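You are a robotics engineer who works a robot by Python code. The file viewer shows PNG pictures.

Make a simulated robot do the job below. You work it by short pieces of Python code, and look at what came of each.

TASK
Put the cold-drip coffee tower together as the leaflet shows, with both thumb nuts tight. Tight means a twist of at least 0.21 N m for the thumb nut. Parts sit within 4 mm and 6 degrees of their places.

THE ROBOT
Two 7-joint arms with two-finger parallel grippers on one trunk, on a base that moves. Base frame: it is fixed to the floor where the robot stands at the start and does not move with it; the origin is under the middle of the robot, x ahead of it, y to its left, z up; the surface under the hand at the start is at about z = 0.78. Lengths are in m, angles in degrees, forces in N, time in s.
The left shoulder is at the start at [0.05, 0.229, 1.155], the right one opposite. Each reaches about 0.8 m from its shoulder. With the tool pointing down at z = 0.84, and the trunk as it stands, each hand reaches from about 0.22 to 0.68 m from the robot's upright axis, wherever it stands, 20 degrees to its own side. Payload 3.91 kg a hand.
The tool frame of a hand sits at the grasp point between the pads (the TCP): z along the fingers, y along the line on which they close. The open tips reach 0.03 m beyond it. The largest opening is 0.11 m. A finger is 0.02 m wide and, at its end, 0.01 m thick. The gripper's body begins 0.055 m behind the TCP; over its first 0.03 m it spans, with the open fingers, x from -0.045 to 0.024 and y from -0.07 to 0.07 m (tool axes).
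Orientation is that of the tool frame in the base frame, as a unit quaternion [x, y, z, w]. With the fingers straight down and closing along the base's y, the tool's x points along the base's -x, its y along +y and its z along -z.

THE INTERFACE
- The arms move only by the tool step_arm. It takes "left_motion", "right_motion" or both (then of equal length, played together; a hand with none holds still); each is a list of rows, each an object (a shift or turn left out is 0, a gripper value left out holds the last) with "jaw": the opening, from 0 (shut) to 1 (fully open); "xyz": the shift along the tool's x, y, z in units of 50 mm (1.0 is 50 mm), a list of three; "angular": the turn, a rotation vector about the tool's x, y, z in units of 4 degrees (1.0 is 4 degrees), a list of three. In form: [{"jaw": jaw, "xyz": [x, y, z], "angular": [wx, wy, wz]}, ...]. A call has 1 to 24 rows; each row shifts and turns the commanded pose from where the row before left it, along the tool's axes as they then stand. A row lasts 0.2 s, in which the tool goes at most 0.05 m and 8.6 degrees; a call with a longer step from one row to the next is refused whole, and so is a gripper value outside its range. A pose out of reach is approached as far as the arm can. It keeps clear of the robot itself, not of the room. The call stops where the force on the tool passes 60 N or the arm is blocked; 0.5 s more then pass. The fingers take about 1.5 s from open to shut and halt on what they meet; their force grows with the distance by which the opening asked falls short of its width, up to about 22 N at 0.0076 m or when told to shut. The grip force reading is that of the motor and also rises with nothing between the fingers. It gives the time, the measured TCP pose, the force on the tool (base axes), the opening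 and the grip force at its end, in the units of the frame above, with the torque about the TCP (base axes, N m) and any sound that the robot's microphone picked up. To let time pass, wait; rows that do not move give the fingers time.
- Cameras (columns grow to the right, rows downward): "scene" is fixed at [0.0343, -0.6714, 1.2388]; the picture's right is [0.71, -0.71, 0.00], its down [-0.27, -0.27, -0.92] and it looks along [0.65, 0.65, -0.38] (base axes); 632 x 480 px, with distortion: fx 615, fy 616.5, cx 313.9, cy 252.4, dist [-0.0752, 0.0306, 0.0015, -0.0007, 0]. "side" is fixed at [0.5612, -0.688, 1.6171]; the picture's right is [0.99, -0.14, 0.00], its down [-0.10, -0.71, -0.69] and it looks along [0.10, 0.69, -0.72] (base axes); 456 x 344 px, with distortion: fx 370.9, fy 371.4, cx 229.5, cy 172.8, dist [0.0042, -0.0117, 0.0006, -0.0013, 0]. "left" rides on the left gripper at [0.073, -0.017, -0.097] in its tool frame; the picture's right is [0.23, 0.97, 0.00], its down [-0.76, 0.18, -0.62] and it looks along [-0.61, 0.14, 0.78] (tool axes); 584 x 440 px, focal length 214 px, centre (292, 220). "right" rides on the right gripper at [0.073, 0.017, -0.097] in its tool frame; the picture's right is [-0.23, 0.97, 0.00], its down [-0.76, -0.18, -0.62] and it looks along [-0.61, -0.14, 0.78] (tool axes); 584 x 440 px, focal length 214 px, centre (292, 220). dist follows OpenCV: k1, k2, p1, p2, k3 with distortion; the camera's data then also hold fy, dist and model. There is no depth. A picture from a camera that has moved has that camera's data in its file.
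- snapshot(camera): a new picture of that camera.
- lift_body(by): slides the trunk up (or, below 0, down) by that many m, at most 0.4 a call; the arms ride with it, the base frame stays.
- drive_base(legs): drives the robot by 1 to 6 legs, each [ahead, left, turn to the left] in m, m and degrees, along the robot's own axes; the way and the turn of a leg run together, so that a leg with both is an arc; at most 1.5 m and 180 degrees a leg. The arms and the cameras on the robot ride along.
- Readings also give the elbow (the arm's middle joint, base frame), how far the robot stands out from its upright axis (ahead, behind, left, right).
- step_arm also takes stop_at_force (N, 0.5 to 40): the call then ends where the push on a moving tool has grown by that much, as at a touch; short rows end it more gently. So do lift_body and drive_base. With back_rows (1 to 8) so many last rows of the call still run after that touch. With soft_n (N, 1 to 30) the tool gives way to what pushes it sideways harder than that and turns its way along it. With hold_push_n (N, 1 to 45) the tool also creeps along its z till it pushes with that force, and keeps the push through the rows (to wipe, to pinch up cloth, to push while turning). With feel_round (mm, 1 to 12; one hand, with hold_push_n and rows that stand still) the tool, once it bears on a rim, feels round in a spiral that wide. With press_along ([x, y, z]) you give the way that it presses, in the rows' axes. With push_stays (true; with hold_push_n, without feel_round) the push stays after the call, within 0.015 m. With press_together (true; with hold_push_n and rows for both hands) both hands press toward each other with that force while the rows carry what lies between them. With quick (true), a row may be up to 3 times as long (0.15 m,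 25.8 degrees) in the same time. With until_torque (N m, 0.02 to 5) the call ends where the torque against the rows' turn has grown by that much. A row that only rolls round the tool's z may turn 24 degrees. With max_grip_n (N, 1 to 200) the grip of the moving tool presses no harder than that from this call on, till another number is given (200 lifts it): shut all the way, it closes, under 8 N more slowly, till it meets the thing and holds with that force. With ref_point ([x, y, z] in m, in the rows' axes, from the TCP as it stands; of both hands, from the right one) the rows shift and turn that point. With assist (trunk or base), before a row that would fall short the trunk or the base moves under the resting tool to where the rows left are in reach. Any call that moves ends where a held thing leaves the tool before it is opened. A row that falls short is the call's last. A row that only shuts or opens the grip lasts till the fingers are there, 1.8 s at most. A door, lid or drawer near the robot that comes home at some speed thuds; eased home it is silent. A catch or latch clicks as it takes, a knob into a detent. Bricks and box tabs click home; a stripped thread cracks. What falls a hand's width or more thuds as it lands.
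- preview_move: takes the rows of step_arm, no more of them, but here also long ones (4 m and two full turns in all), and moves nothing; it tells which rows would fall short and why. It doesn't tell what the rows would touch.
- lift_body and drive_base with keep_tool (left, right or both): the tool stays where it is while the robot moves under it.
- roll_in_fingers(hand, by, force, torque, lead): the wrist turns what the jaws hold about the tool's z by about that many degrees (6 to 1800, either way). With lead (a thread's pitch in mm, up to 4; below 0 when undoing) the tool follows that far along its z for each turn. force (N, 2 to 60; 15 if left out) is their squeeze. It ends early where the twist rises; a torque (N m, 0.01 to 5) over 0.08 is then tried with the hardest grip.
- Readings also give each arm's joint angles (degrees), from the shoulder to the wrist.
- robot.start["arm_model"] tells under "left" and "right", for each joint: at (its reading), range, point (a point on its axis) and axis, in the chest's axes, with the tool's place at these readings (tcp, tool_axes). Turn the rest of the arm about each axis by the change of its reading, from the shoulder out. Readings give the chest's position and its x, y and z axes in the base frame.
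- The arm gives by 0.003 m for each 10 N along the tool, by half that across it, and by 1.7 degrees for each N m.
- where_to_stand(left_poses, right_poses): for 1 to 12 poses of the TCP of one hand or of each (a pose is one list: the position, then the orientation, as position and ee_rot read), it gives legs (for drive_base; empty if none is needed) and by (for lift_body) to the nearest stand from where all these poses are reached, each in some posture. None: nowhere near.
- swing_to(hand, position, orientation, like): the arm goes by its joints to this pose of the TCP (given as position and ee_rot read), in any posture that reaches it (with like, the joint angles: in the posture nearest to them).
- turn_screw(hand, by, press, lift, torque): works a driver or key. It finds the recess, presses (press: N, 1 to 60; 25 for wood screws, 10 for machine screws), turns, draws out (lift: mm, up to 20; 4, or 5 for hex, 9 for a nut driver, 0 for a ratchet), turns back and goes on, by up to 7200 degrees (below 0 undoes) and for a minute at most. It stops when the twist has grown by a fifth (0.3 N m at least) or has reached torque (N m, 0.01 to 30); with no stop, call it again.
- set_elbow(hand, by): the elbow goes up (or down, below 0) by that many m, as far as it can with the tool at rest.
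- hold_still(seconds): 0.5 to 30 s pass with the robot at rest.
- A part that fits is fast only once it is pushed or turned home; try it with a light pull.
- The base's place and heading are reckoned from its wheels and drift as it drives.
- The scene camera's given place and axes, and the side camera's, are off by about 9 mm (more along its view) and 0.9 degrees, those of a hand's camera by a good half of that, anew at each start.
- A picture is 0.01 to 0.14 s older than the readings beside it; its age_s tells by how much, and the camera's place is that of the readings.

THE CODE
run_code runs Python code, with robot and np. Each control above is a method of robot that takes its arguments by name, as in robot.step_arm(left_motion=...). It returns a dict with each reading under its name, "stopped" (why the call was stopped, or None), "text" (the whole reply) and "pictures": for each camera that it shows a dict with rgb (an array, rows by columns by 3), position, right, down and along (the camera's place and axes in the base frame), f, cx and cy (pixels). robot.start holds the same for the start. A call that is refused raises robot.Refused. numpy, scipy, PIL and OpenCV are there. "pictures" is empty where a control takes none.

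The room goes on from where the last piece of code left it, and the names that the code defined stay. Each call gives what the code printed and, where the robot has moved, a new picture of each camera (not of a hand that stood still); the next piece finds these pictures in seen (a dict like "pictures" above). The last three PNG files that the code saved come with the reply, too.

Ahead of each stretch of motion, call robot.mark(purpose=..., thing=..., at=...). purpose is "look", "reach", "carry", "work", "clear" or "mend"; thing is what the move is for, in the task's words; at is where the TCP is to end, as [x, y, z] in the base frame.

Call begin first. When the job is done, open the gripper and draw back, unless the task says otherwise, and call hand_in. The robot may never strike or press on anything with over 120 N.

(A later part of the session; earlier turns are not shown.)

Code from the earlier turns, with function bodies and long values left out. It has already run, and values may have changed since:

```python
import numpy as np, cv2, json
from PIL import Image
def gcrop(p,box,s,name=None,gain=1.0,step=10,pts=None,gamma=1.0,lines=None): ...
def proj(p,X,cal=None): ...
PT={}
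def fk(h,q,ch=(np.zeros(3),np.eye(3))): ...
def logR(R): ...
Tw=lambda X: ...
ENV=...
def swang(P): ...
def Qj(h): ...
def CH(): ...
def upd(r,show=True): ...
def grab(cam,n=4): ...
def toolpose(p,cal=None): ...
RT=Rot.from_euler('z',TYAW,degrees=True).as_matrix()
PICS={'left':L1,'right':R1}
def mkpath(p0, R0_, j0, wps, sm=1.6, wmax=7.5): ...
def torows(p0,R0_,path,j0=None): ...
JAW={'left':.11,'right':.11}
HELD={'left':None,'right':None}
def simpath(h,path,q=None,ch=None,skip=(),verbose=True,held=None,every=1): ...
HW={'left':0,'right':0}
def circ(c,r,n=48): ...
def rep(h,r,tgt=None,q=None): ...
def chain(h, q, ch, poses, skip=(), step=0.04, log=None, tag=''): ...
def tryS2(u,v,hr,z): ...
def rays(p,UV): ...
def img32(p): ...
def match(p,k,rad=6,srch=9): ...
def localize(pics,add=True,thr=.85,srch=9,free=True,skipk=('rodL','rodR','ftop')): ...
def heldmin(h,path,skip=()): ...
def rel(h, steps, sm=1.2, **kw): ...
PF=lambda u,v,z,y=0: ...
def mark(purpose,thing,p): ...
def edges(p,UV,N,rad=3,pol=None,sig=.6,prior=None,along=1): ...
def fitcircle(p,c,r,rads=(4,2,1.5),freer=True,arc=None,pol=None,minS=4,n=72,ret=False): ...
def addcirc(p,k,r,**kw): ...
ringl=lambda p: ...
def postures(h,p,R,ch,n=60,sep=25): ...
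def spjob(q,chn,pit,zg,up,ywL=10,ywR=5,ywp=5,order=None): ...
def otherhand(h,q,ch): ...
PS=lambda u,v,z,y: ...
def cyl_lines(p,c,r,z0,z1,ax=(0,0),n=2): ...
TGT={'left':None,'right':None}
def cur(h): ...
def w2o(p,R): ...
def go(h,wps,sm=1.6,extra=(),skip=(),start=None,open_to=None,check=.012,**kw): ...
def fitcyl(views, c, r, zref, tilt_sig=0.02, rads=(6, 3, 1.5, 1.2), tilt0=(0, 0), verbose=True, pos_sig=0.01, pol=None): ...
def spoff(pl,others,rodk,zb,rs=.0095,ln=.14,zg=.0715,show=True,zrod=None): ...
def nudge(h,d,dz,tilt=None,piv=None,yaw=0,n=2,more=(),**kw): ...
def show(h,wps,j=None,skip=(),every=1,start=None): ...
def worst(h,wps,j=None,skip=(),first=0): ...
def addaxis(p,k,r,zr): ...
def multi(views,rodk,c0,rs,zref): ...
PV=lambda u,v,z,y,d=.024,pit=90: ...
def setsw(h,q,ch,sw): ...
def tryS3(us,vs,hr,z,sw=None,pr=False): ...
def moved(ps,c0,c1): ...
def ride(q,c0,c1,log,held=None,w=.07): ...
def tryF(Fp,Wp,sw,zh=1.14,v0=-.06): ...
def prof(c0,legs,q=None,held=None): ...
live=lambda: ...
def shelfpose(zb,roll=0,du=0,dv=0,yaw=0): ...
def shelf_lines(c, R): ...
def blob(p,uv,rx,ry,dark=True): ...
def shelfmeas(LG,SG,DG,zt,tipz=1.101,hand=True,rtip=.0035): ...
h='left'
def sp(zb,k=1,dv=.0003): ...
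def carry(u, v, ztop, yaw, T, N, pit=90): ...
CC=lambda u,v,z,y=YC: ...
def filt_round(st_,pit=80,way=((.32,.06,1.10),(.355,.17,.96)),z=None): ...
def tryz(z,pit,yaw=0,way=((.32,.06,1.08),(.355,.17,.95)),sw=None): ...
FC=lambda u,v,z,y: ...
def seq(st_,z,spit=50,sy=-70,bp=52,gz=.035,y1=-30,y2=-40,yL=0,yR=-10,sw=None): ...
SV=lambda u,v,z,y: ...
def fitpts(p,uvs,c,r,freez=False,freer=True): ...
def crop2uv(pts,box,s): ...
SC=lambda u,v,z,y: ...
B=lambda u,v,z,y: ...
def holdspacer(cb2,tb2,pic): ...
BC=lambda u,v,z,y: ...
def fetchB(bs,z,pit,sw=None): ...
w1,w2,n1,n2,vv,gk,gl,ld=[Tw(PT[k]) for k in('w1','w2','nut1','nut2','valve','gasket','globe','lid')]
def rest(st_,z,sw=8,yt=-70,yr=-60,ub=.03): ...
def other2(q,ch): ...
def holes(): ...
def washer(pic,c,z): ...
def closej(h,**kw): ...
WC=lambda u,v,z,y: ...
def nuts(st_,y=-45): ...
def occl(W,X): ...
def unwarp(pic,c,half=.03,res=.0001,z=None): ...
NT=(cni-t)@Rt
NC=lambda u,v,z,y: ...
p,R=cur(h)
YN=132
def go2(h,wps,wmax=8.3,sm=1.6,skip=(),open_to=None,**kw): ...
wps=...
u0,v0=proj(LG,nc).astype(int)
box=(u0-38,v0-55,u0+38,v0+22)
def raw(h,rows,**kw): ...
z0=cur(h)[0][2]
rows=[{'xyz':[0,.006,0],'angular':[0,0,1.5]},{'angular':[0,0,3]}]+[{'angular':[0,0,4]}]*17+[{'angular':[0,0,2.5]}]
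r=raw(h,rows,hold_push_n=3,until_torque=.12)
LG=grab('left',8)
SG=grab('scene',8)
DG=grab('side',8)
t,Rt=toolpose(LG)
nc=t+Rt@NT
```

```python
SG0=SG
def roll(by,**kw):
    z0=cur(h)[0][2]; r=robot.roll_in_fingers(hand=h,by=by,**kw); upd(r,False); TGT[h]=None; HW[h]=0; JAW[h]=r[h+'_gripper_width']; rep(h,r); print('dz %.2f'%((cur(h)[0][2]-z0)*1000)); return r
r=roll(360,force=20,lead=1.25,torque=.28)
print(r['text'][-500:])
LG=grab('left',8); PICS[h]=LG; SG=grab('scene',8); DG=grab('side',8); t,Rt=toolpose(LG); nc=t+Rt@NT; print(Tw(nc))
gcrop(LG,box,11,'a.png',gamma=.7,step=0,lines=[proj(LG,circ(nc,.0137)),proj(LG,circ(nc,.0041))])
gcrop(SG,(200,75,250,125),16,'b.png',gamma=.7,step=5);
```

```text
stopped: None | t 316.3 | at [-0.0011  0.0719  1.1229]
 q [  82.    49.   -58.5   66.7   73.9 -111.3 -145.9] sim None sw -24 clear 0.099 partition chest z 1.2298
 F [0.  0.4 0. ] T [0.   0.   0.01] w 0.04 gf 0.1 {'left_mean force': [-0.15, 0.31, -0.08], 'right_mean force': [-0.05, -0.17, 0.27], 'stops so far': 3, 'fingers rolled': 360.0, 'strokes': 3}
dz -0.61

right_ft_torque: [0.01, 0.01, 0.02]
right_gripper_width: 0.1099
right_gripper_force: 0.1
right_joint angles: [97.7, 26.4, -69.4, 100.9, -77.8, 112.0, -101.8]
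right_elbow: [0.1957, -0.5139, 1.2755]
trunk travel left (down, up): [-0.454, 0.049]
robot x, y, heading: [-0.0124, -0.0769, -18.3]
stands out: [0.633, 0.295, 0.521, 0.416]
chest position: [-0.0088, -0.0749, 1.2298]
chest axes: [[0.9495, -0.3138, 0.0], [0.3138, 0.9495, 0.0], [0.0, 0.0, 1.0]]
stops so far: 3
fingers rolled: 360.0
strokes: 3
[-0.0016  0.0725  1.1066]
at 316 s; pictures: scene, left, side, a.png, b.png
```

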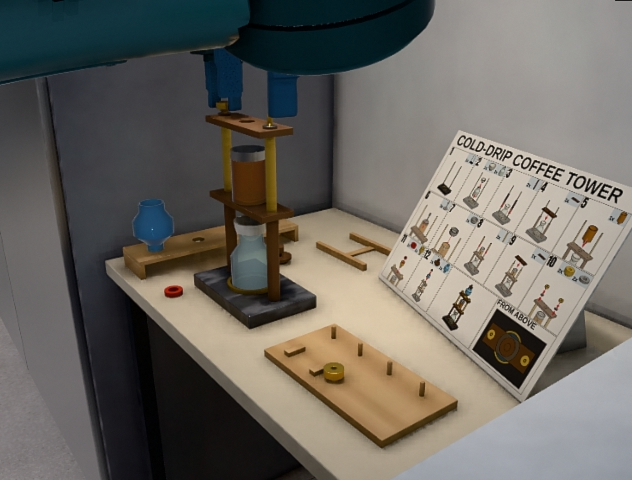

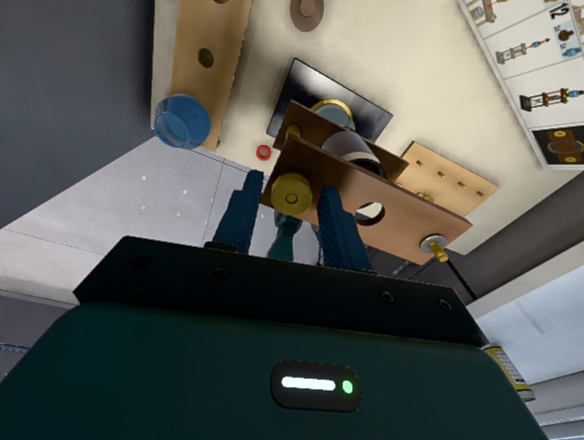

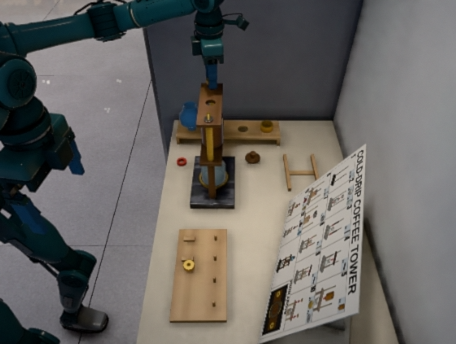

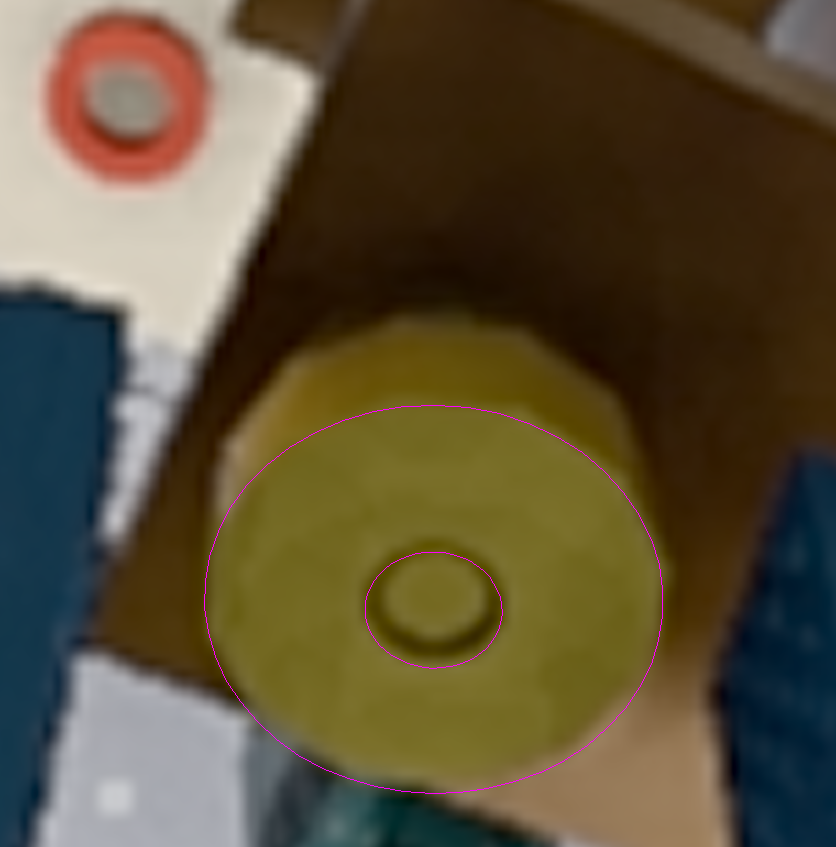

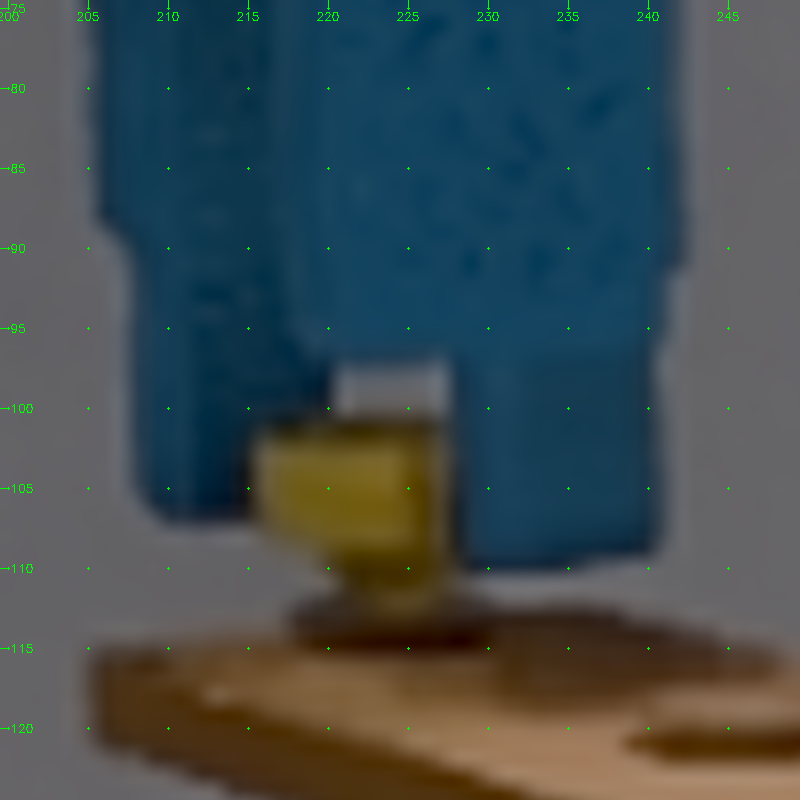

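```python
def back(deg,grip=10):
    n=int(np.ceil(deg/21))+1; w_=np.r_[.5,np.ones(n-2),.5]; w_*=deg/w_.sum()
    rows=[{'angular':[0,0,-float(a_)/4]} for a_ in w_]
    if JAW[h]==0: rows=[{'jaw':round(.04/.11,4)}]+rows
    r=raw(h,rows+[{'jaw':0.0}],max_grip_n=grip); JAW[h]=0; return r
def fwd(deg,step=16,**kw):
    n=int(np.ceil(deg/step))+1; w_=np.r_[.5,np.ones(n-2),.5]; w_*=deg/w_.sum()
    R0_=cur(h)[1]; z0=cur(h)[0][2]; q7=Qj(h)[6]
    r=raw(h,[{'angular':[0,0,float(a_)/4]} for a_ in w_],**kw)
    a_=np.degrees(logR(R0_.T@cur(h)[1]))[2]%360
    print('turned %.1f dz %.2f'%(a_,(cur(h)[0][2]-z0)*1000)); return r
r=back(300)
LG=grab('left',6); PICS[h]=LG; gcrop(LG,box,8,'a.png',gamma=.7,step=0)
if abs(r['left_gripper_width']-.026)<.002 and np.hypot(*r['left_force'][:2])<5:
    r=fwd(300,hold_push_n=1.5,until_torque=.1)
SG=grab('scene',8); gcrop(SG,(200,75,250,125),16,'b.png',gamma=.7,step=5);
```

```text
stopped: None | t 321.0 | at [-0.0002  0.0717  1.1235]
 q [  85.1   49.9  -64.    66.4   77.5 -109.4  154.5] sim None sw -21 clear 0.097 partition chest z 1.2301
 F [0.5 1.  0.1] T [ 0.01 -0.01 -0.01] w 0.0274 gf 8.1 {'stops so far': 3}
stopped: None | t 325.5 | at [-0.0008  0.0716  1.1217]
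 q [  86.2   50.5  -66.4   66.8   78.9 -108.2 -145.2] sim None sw -19 clear 0.096 partition chest z 1.23
 F [-0.3  0.2  0.1] T [0.01 0.   0.05] w 0.0274 gf 8.3 {'stops so far': 3}
turned 300.1 dz -1.88
at 325 s; pictures: scene, left, side, a.png, b.png
```

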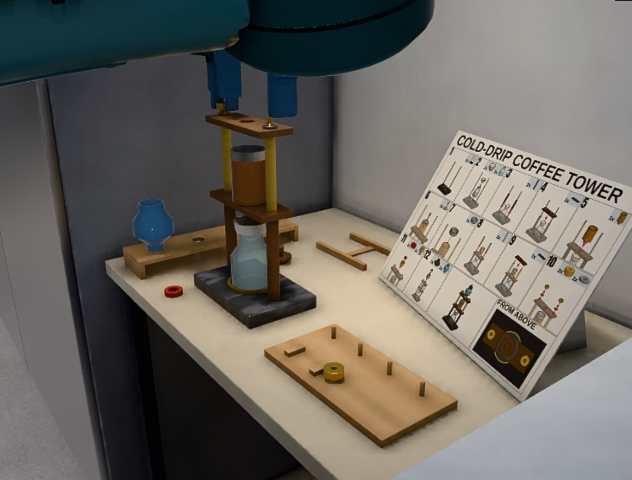

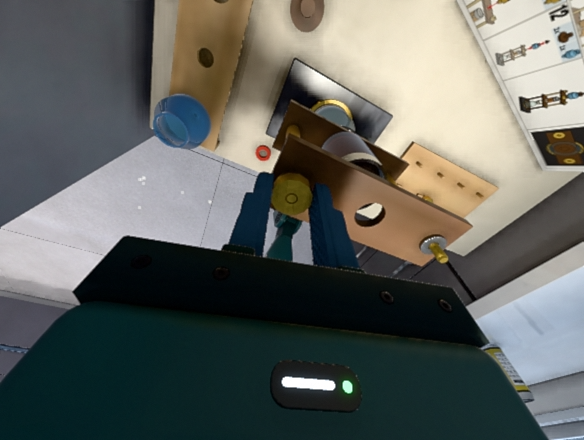

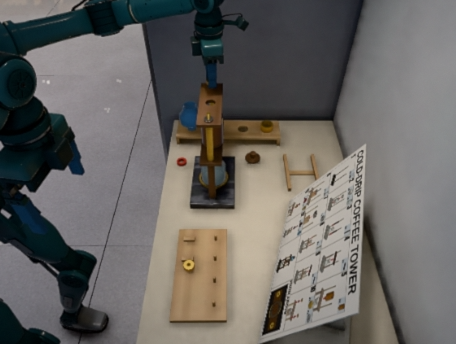

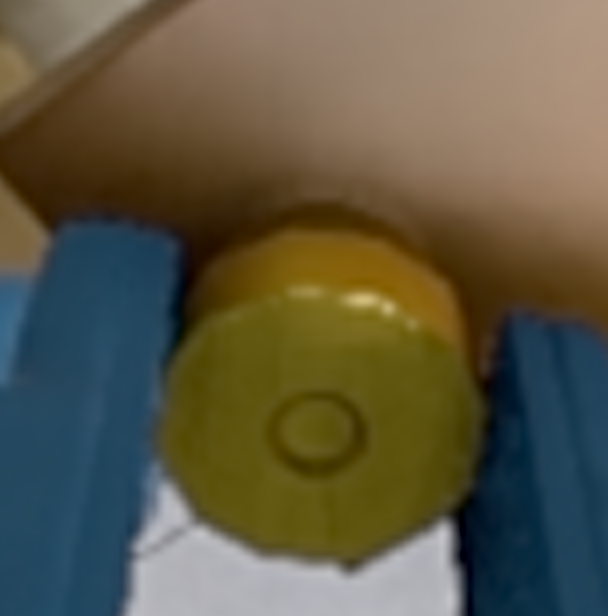

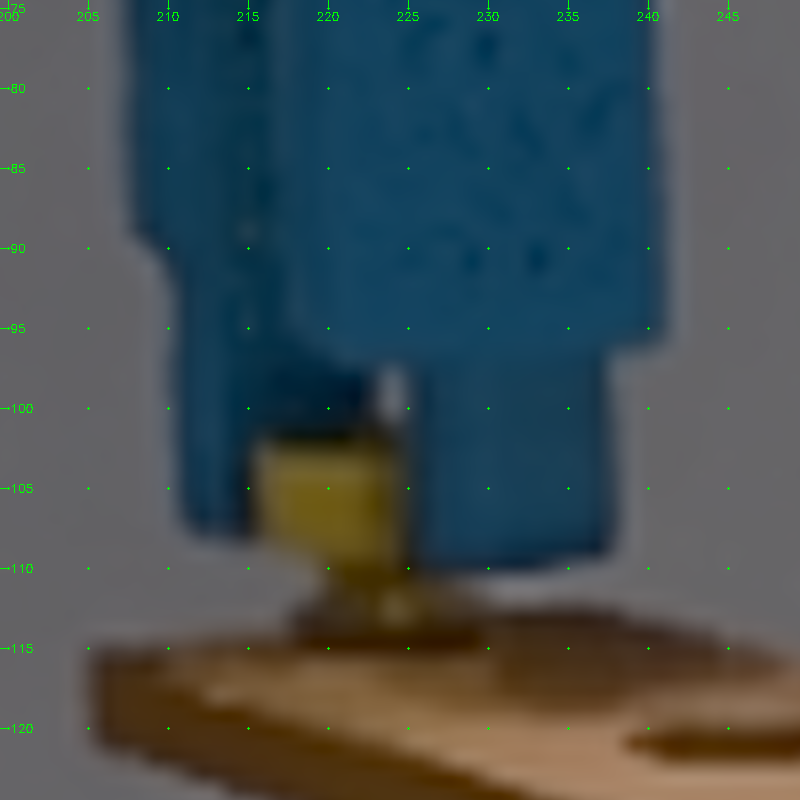

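```python
r=back(300)
if abs(r['left_gripper_width']-.0265)<.002 and np.hypot(*r['left_force'][:2])<5:
    r=fwd(300,hold_push_n=1.5,until_torque=.1)
SG=grab('scene',8); gcrop(SG,(200,75,250,125),16,'b.png',gamma=.7,step=5);
LG=grab('left',6); PICS[h]=LG; gcrop(LG,box,8,'a.png',gamma=.7,step=0);
```

```text
stopped: None | t 330.6 | at [-0.0008  0.0714  1.121 ]
 q [  81.8   49.2  -59.    66.7   74.5 -110.6  154.1] sim None sw -24 clear 0.100 partition chest z 1.2331
 F [0.2 0.2 0.5] T [0.01 0.03 0.  ] w 0.0271 gf 8.3 {'stops so far': 3}
stopped: None | t 335.1 | at [-0.001   0.0715  1.1204]
 q [  84.5   50.5  -64.7   67.2   77.8 -108.2 -145.1] sim None sw -20 clear 0.097 partition chest z 1.2331
 F [0.6 1.3 2.4] T [-0.01  0.02  0.02] w 0.0267 gf 10.1 {'stops so far': 3}
turned 300.0 dz -0.60
at 335 s; pictures: scene, side, b.png, a.png
```

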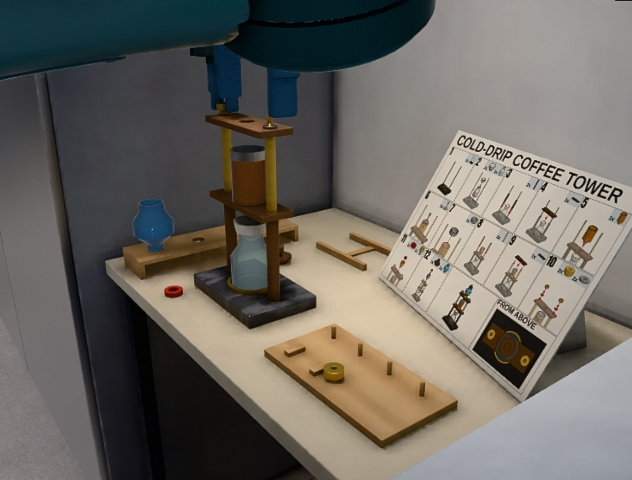

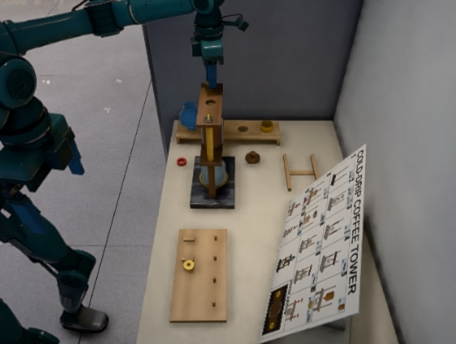

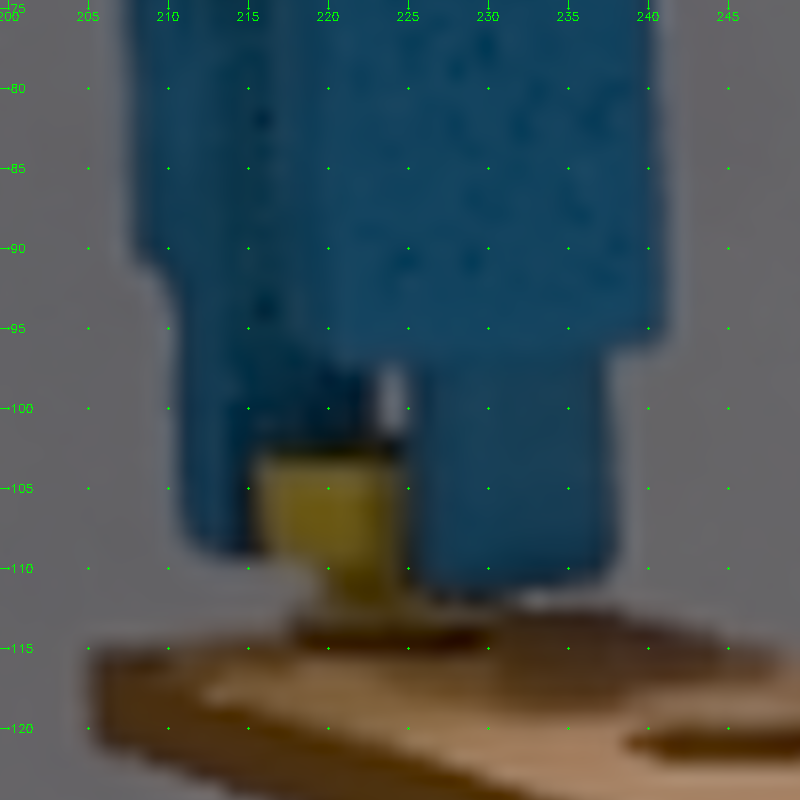

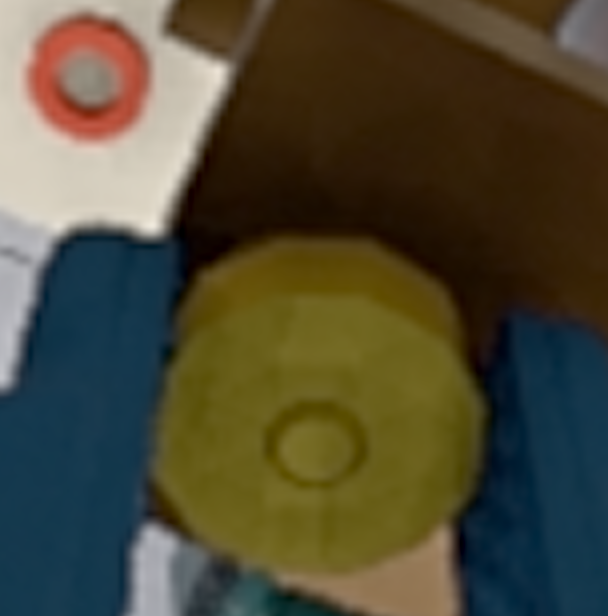

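```python
r=back(300)
if abs(r['left_gripper_width']-.0265)<.002 and np.hypot(*r['left_force'][:2])<5:
    r=fwd(270,step=12,hold_push_n=1.5,until_torque=.1)
SG=grab('scene',8); gcrop(SG,(200,75,250,125),16,'b.png',gamma=.7,step=5);
LG=grab('left',6); PICS[h]=LG; gcrop(LG,box,8,'a.png',gamma=.7,step=0);
```

```text
stopped: None | t 340.4 | at [-0.0005  0.0716  1.1183]
 q [  82.    49.7  -60.4   66.9   75.4 -109.7  154.3] sim None sw -23 clear 0.100 partition chest z 1.2343
 F [-0.8 -0.7  1. ] T [-0.01 -0.01  0.03] w 0.0259 gf 8.8 {'stops so far': 3}
stopped: None | t 345.6 | at [-0.0014  0.0713  1.1174]
 q [  84.1   50.7  -64.8   67.5   77.9 -107.7 -114.9] sim None sw -19 clear 0.098 partition chest z 1.2343
 F [-1.   0.2 -0.6] T [ 0.01 -0.03  0.  ] w 0.0254 gf 10.4 {'stops so far': 3}
turned 270.0 dz -0.94
at 346 s; pictures: scene, left, side, b.png, a.png
```

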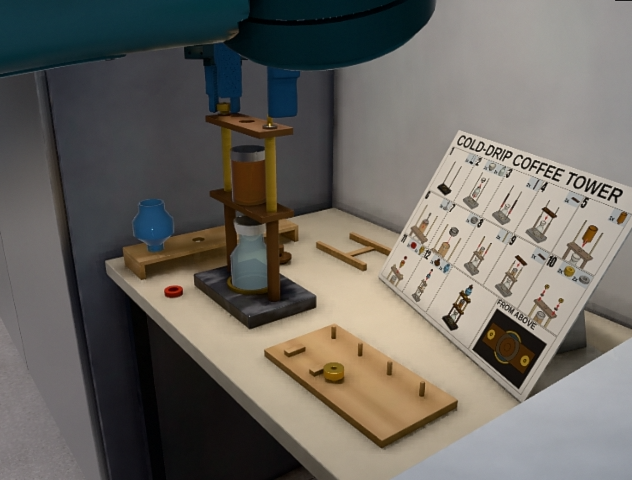

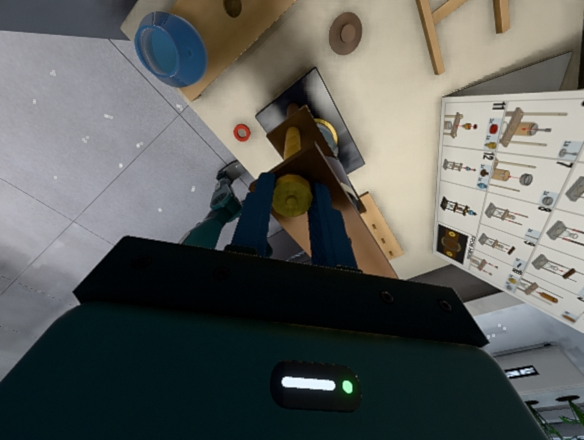

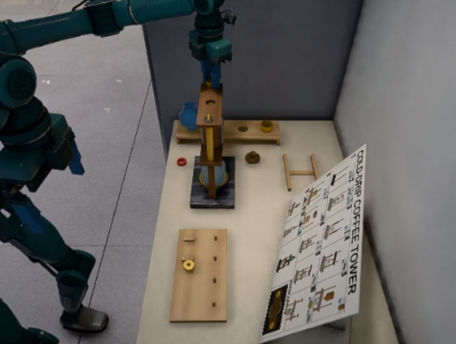

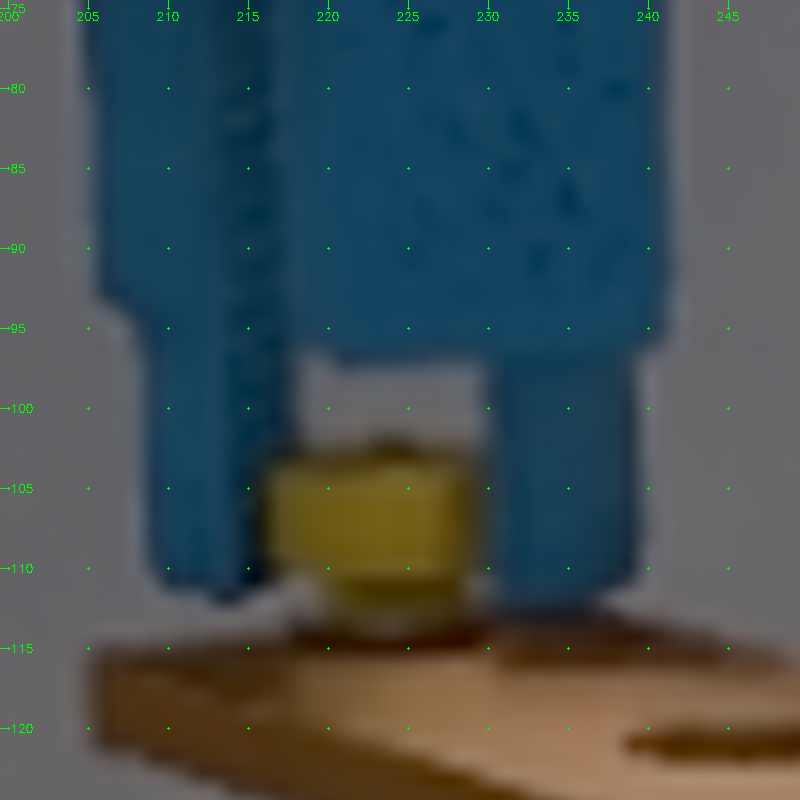

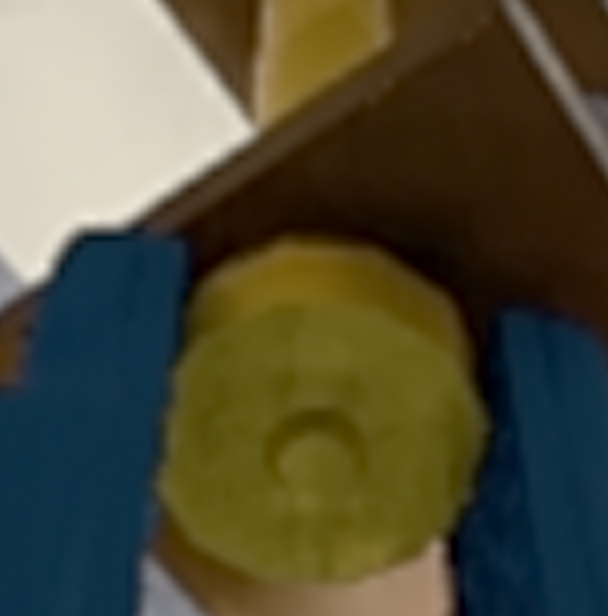

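```python
def back(deg,grip=10,up=0):
    n=int(np.ceil(deg/21))+1; w_=np.r_[.5,np.ones(n-2),.5]; w_*=deg/w_.sum()
    rows=[{'angular':[0,0,-float(a_)/4]} for a_ in w_]
    if up: rows=[{'xyz':[0,0,-up/.05],'angular':[0,0,-1.5]}]+[{'angular':[0,0,-float(a_)*(deg-6)/deg/4]} for a_ in w_]
    if JAW[h]==0: rows=[{'jaw':round(.04/.11,4)}]+rows
    r=raw(h,rows+[{'jaw':0.0}],max_grip_n=grip); JAW[h]=0; return r
r=back(270,up=.0025)
if abs(r['left_gripper_width']-.0265)<.002 and np.hypot(*r['left_force'][:2])<5:
    r=fwd(270,step=12,hold_push_n=1.0,until_torque=.1)
SG=grab('scene',8); gcrop(SG,(200,75,250,125),16,'b.png',gamma=.7,step=5);
LG=grab('left',6); PICS[h]=LG; gcrop(LG,box,8,'a.png',gamma=.7,step=0);
```

```text
stopped: None | t 350.6 | at [-0.0007  0.0711  1.1204]
 q [  82.5   49.3  -60.1   66.8   74.8 -110.4  154.6] sim None sw -23 clear 0.099 partition chest z 1.2306
 F [0.2 0.2 0.3] T [-0.01  0.02 -0.01] w 0.0254 gf 8.8 {'stops so far': 3}
stopped: stopped in row 5 (left hand): the torque grew by the amount asked; the commanded pose is now the measured one | t 352.1 | at [-0.0014  0.0715  1.1202]
 q [  82.5   49.4  -60.2   66.5   75.3 -110.2  116.3] sim None sw -23 clear 0.099 partition chest z 1.2306
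 F [-1.5 -0.6  0.2] T [-0.05  0.01 -0.12] w 0.0254 gf 8.9 {'stops so far': 3, 'stopped in row 5 (left hand)': 'the torque grew by the amount asked; the commanded pose is now the measured one'}
turned 38.1 dz -0.21
at 352 s; pictures: scene, left, side, b.png, a.png
```

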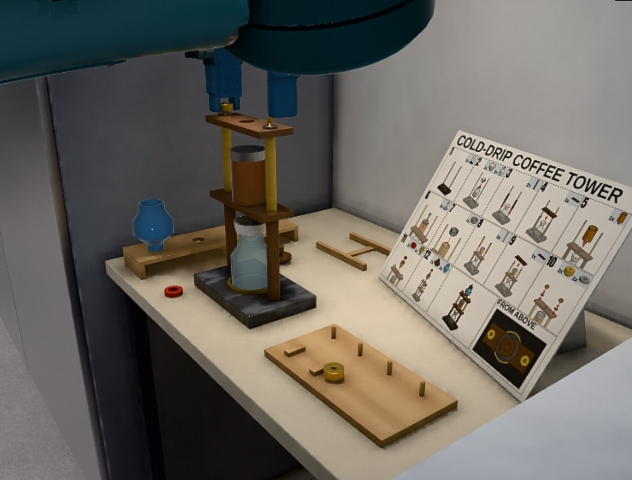

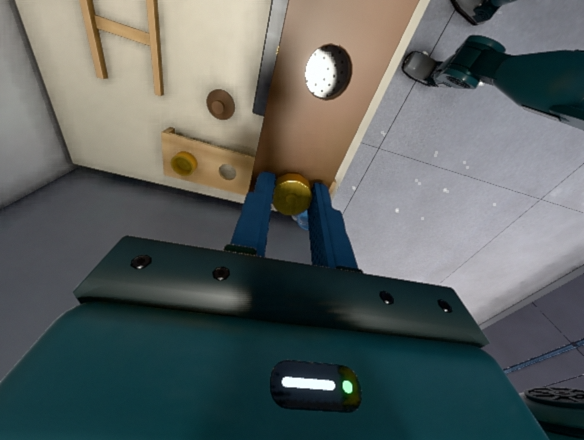

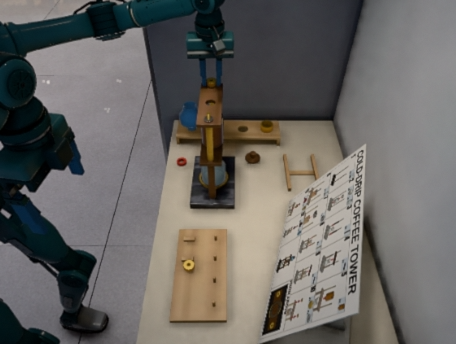

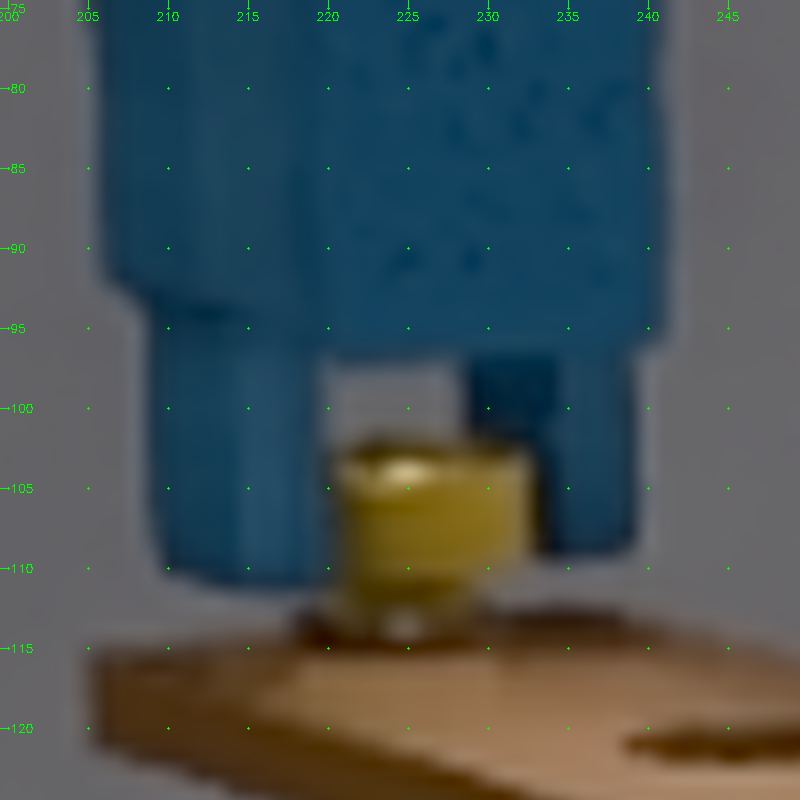

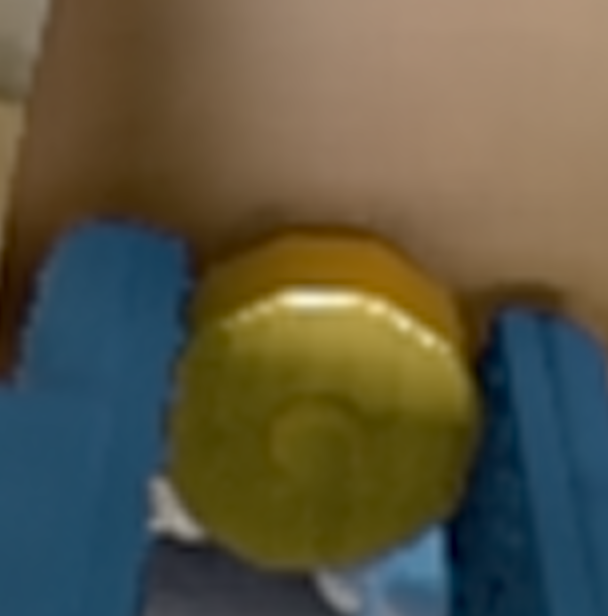

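```python
def tq(n=10):
    T=[]
    for i in range(n):
        s=robot.snapshot(camera='side')
        if h+'_ft_torque' not in s: return None
        T.append(s[h+'_ft_torque'][2])
    return round(float(np.mean(T)),3),round(float(np.std(T)),3)
print('rest',tq())
r=raw(h,[{'jaw':0.0},{'angular':[0,0,.5]},{'angular':[0,0,.5]},{'angular':[0,0,.5]}],max_grip_n=200); print(tq())
LG=grab('left',6); PICS[h]=LG; gcrop(LG,box,8,'a.png',gamma=.7,step=0);
```

```text
rest None
stopped: None | t 353.4 | at [-0.0015  0.0719  1.1204]
 q [  82.6   49.3  -60.3   66.3   75.3 -110.2  110.6] sim None sw -23 clear 0.100 partition chest z 1.2313
 F [-4.1 -0.3  2.5] T [ 0.03 -0.02  0.19] w 0.0252 gf 21.0 {'stops so far': 3}
None
at 353 s; pictures: scene, left, side, a.png
```

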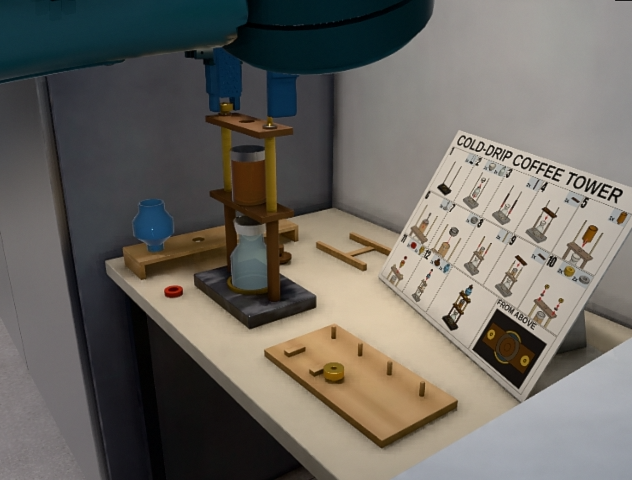

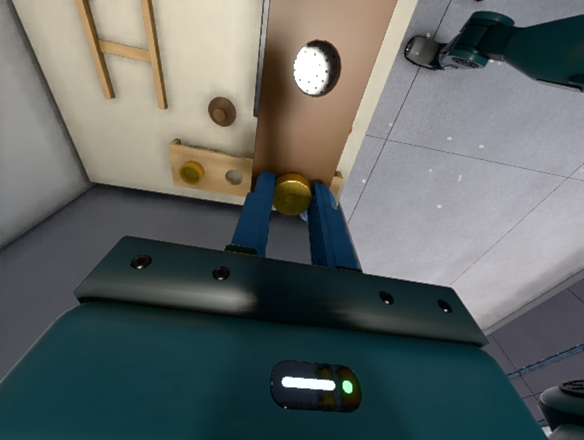

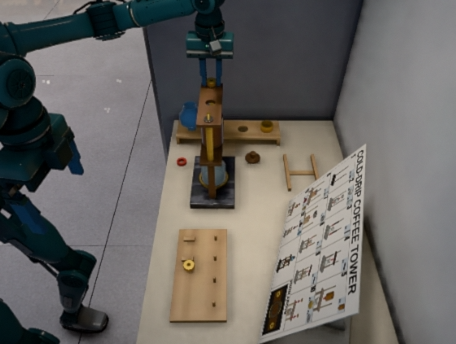

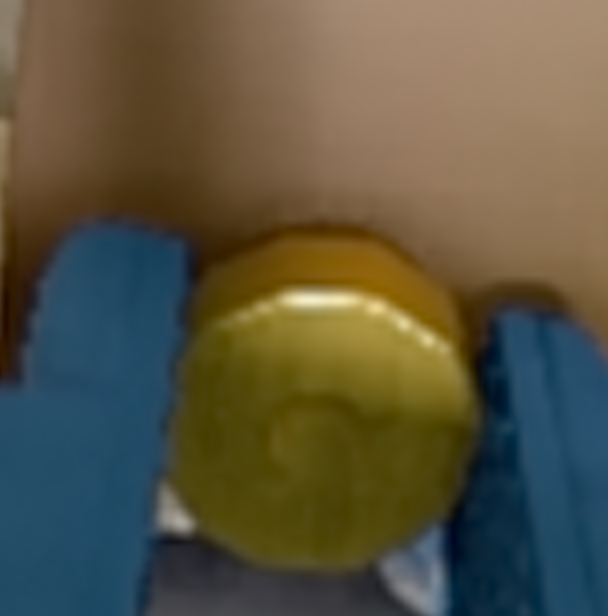

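```python
def twist_by(deg,dw=(0,0,0)):
    R=cur(h)[1]; n=max(1,int(np.ceil(deg/2)))
    rows=[{'xyz':[float(x) for x in R.T@(RT@np.array(dw))/.05/n],'angular':[0,0,deg/n/4]} for i in range(n)]
    return raw(h,rows)
r=twist_by(4,(-.0004,0,.0003))
LG=grab('left',6); PICS[h]=LG; gcrop(LG,box,8,'a.png',gamma=.7,step=0);
```

```text
stopped: None | t 354.1 | at [-0.0004  0.0719  1.1201]
 q [  82.6   49.3  -60.4   66.4   75.3 -110.3  107. ] sim None sw -23 clear 0.100 partition chest z 1.2313
 F [-1.8  0.6  0. ] T [-0.01 -0.    0.21] w 0.0252 gf 21.0 {'stops so far': 3}
at 354 s; pictures: scene, left, side, a.png
```

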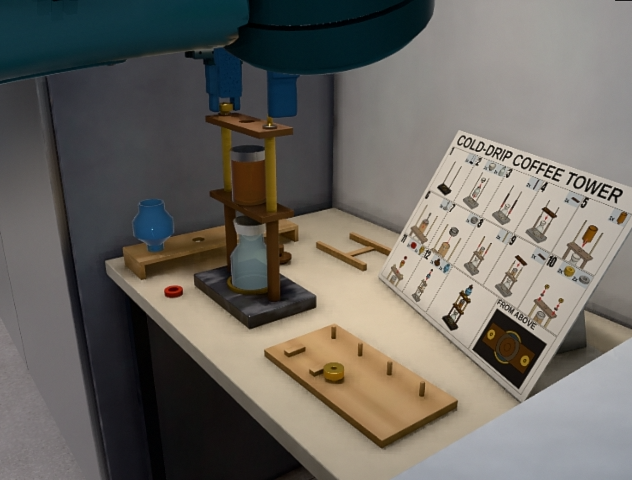

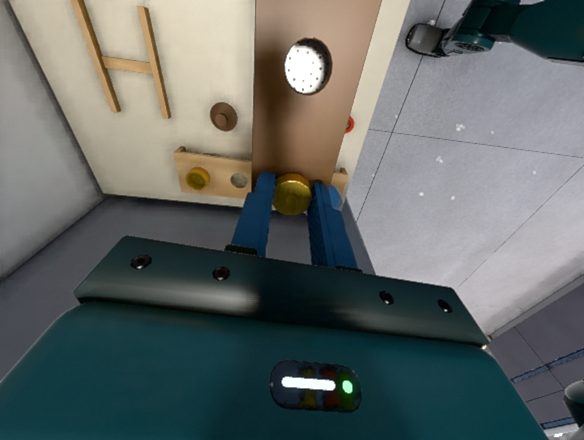

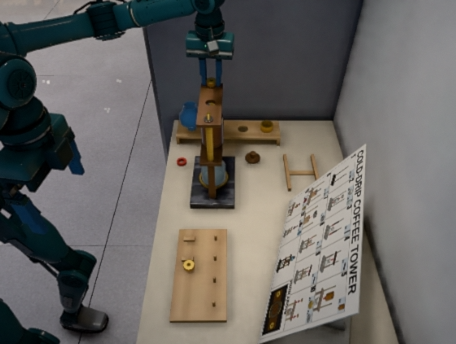

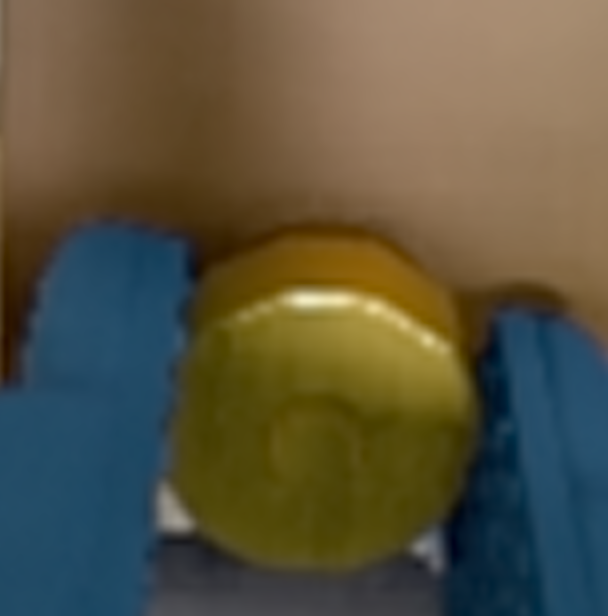

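```python
r=twist_by(12)
LG=grab('left',6); PICS[h]=LG; gcrop(LG,box,8,'a.png',gamma=.7,step=0);
```

```text
stopped: None | t 355.6 | at [-0.0021  0.0717  1.1202]
 q [  82.7   49.6  -60.6   66.9   75.4 -110.1   95.5] sim None sw -23 clear 0.099 partition chest z 1.2315
 F [0.2 0.1 0.1] T [0.03 0.02 0.34] w 0.0252 gf 21.0 {'stops so far': 3}
at 356 s; pictures: scene, left, side, a.png
```

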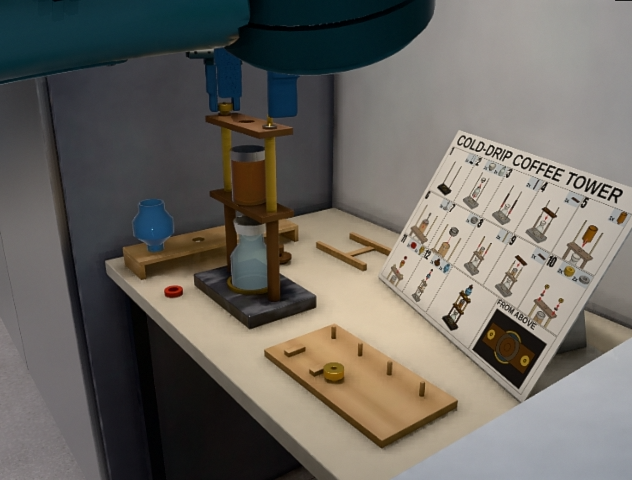

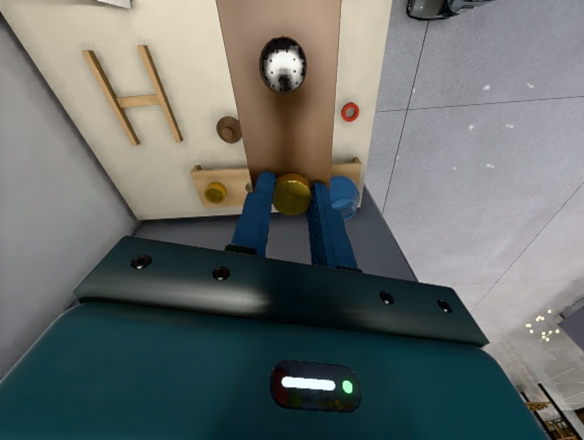

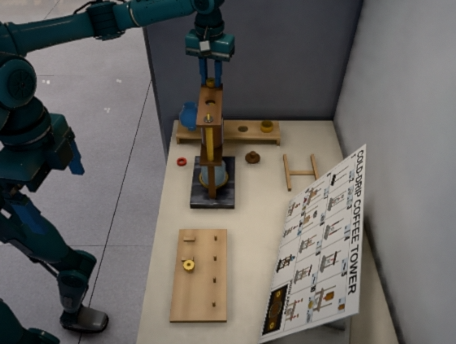

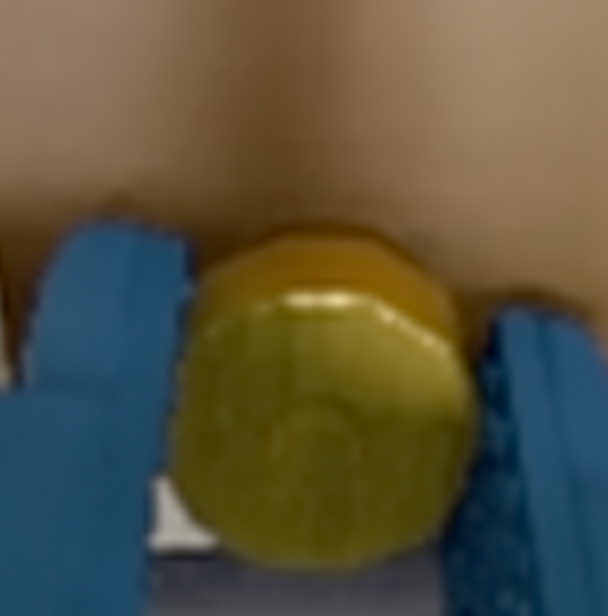

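```python
ENV['nutL']=('c',0,.0702,.014,1.081,1.102)
p,R=cur(h); yaw0=np.degrees(np.arctan2(*(-R[:,0]@RT)[1::-1])); print('yaw',yaw0)
ch=CH(); q0=Qj(h); yn=80
for sw in(None,0,8):
    log=[]; q,*_=chain(h,q0,ch,[PV(0,.0702,1.128,yaw0,.03)],log=log)
    if sw is not None: q=setsw(h,q,ch,sw)
    for G in[PV(0,-.08,1.13,yn,.03),PV(-.02,-.19,1.10,yn,.03),PV(n2[0],n2[1]+.01,.92,yn,.03),PV(n2[0],n2[1],.796,yn,.03)]: q,*_=chain(h,q,ch,[G],log=log)
    o=other2(q,ch); qg=q.copy()
    q,*_=chain(h,q,ch,[PV(n2[0],n2[1]+.01,.92,yn,.03),PV(-.02,-.19,1.11,yn,.03),PV(0,-.07,1.13,110,.03),PV(0,-.07,1.09,110,.03)],log=log)
    print(sw,' '.join(log),round(o,3),np.round(qg),np.round(q))
```

```text
yaw 72.91413805632024
None [105 part|1 j6|sw-25] [117 part|0 j6|sw-25] [136 rodR|1 j6|sw-24] [94 shel|6 j6|sw-23] [82 self|24 j2|sw-23] [91 self|0 j6|sw-24] 0.146 [ 61.   1. -75.  43.  60. -78. 130.] [  83.   35.  -60.   69.   74. -111.  149.]
0 [105 part|1 j6|sw-25] [114 part|14 j6|sw3] [136 rodR|17 j6|sw5] [107 shel|23 j6|sw8] [92 self|24 j2|sw7] [94 shel|16 j6|sw5] 0.136 [  72.    1. -105.   43.   88.  -67.  133.] [103.  38. -97.  69.  99. -94. 150.]
8 [105 part|1 j6|sw-25] [114 part|19 j6|sw12] [136 rodR|22 j6|sw16] [115 shel|29 j6|sw18] [92 self|23 j2|sw17] [97 shel|22 j6|sw15] 0.131 [  76.    0. -114.   43.   98.  -63.  133.] [ 110.   37. -110.   69.  108.  -88.  149.]
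at 356 s; pictures: none, as the robot has not moved
```

```python
mark('clear','thumb nut',cur(h)[0]+[0,0,.03])
r=raw(h,[{'jaw':round(.044/.11,4)}]); JAW[h]=.044; HW[h]=0; HELD[h]=None
q1=setsw(h,Qj(h),CH(),8); dz=fk(h,q1,CH())[2][3][2]-fk(h,Qj(h),CH())[2][3][2]; print('elbow',dz,np.round(q1))
r=robot.set_elbow(hand=h,by=round(float(dz),3)); upd(r,False); TGT[h]=None; rep(h,r)
SG=grab('scene',6); gcrop(SG,(200,75,250,125),12,'c.png',gamma=.7,step=5);
p,R=cur(h)
wps=[(p+[0,0,.025],R,None,.02),(*PV(0,.03,1.13,75,.03),None,.04),(*PV(0,-.08,1.13,yn,.03),None,.045),(*PV(-.02,-.19,1.10,yn,.03),None,.045),(*PV(n2[0],n2[1]+.012,.92,yn,.03),.04,.045),(*PV(n2[0],n2[1],.828,yn,.03),.04,.03)]
w=worst(h,wps,first=3)
if w['fing']>.012 and w['body']>.015 and w['other']>.035 and w['joint']>9 and w['arm']>.025:
    mark('reach','thumb nut',PV(n2[0],n2[1],.796,yn,.03)[0])
    r=go(h,wps)
    LG=grab('left',8); PICS[h]=LG; SG=grab('scene',6); DG=grab('side',4)
    cn,rn=fitcircle(LG,PT['nut2'],.0137,rads=(4,2,1.5),arc=(0,160)); cni,rni=fitcircle(LG,cn,.004,rads=(2,1.2))
    u0,v0=proj(LG,cn).astype(int); box=(u0-40,v0-40,u0+40,v0+40)
    gcrop(LG,box,9,'a.png',gamma=.9,step=0,lines=[proj(LG,circ(cn,rn)),proj(LG,circ(cni,rni))])
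    Image.fromarray(np.hstack([unwarp(LG,cni,.04,.00012),unwarp(LG,np.r_[cni[:2],.7975],.04,.00012)])).save('b.png')
```

```text
stopped: None | t 356.1 | at [-0.0012  0.0711  1.1201]
 q [  82.7   49.6  -60.6   67.    75.4 -110.1   95. ] sim None sw -23 clear 0.099 partition chest z 1.2315
 F [-0.5 -0.4  0.1] T [-0.    0.01 -0.01] w 0.0442 gf 0.0 {'left_mean force': [0.11, 0.44, -0.01], 'right_mean force': [0.16, -0.12, 0.07], 'stops so far': 3}
elbow 0.07672476613217682 [ 108.   52. -106.   67.  100.  -93.   96.]
stopped: None | t 357.6 | at [-0.0009  0.0709  1.1199]
 q [ 106.4   51.8 -103.2   67.    99.1  -94.2   95.7] sim None sw 6 clear 0.097 partition chest z 1.2317
 F [0.  0.6 0.3] T [-0.04 -0.01 -0.01] w 0.0442 gf 0.1 {'stops so far': 3}
17 rows {'arm': (0.096, 'shelfB', 16), 'body': (0.079, 'nutL', 1), 'joint': (17.24, 'j6', 3), 'ik': (-0.0, '', 17), 'other': (0.099, '', 13), 'fing': (0.02, 'nut2', 17)} end q [  78    4 -109   50   93  -67  137]
stopped: None | t 361.4 | at [-0.047  -0.2952  0.8602] miss [-0.2 -0.9  2.2] deg [-0.08  0.31 -0.09]
 q [  78.1    3.6 -108.    49.6   93.2  -68.1  136.1] sim [  78.    4. -109.   50.   93.  -67.  137.] sw 12 clear 0.096 shelfB chest z 1.2298
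 F [-0.8  1.   0.8] T [0.02 0.02 0.  ] w 0.0396 gf 0.1 {'stops so far': 3}
  circle [-0.0459 -0.2941  0.8073] moved mm [0.8 0.2] r 0.0154 inl 43/72
  circle [-0.0463 -0.2938  0.8073] moved mm [-0.4  0.4] r 0.0033 inl 50/72
at 361 s; pictures: scene, left, side, c.png, a.png, b.png
```

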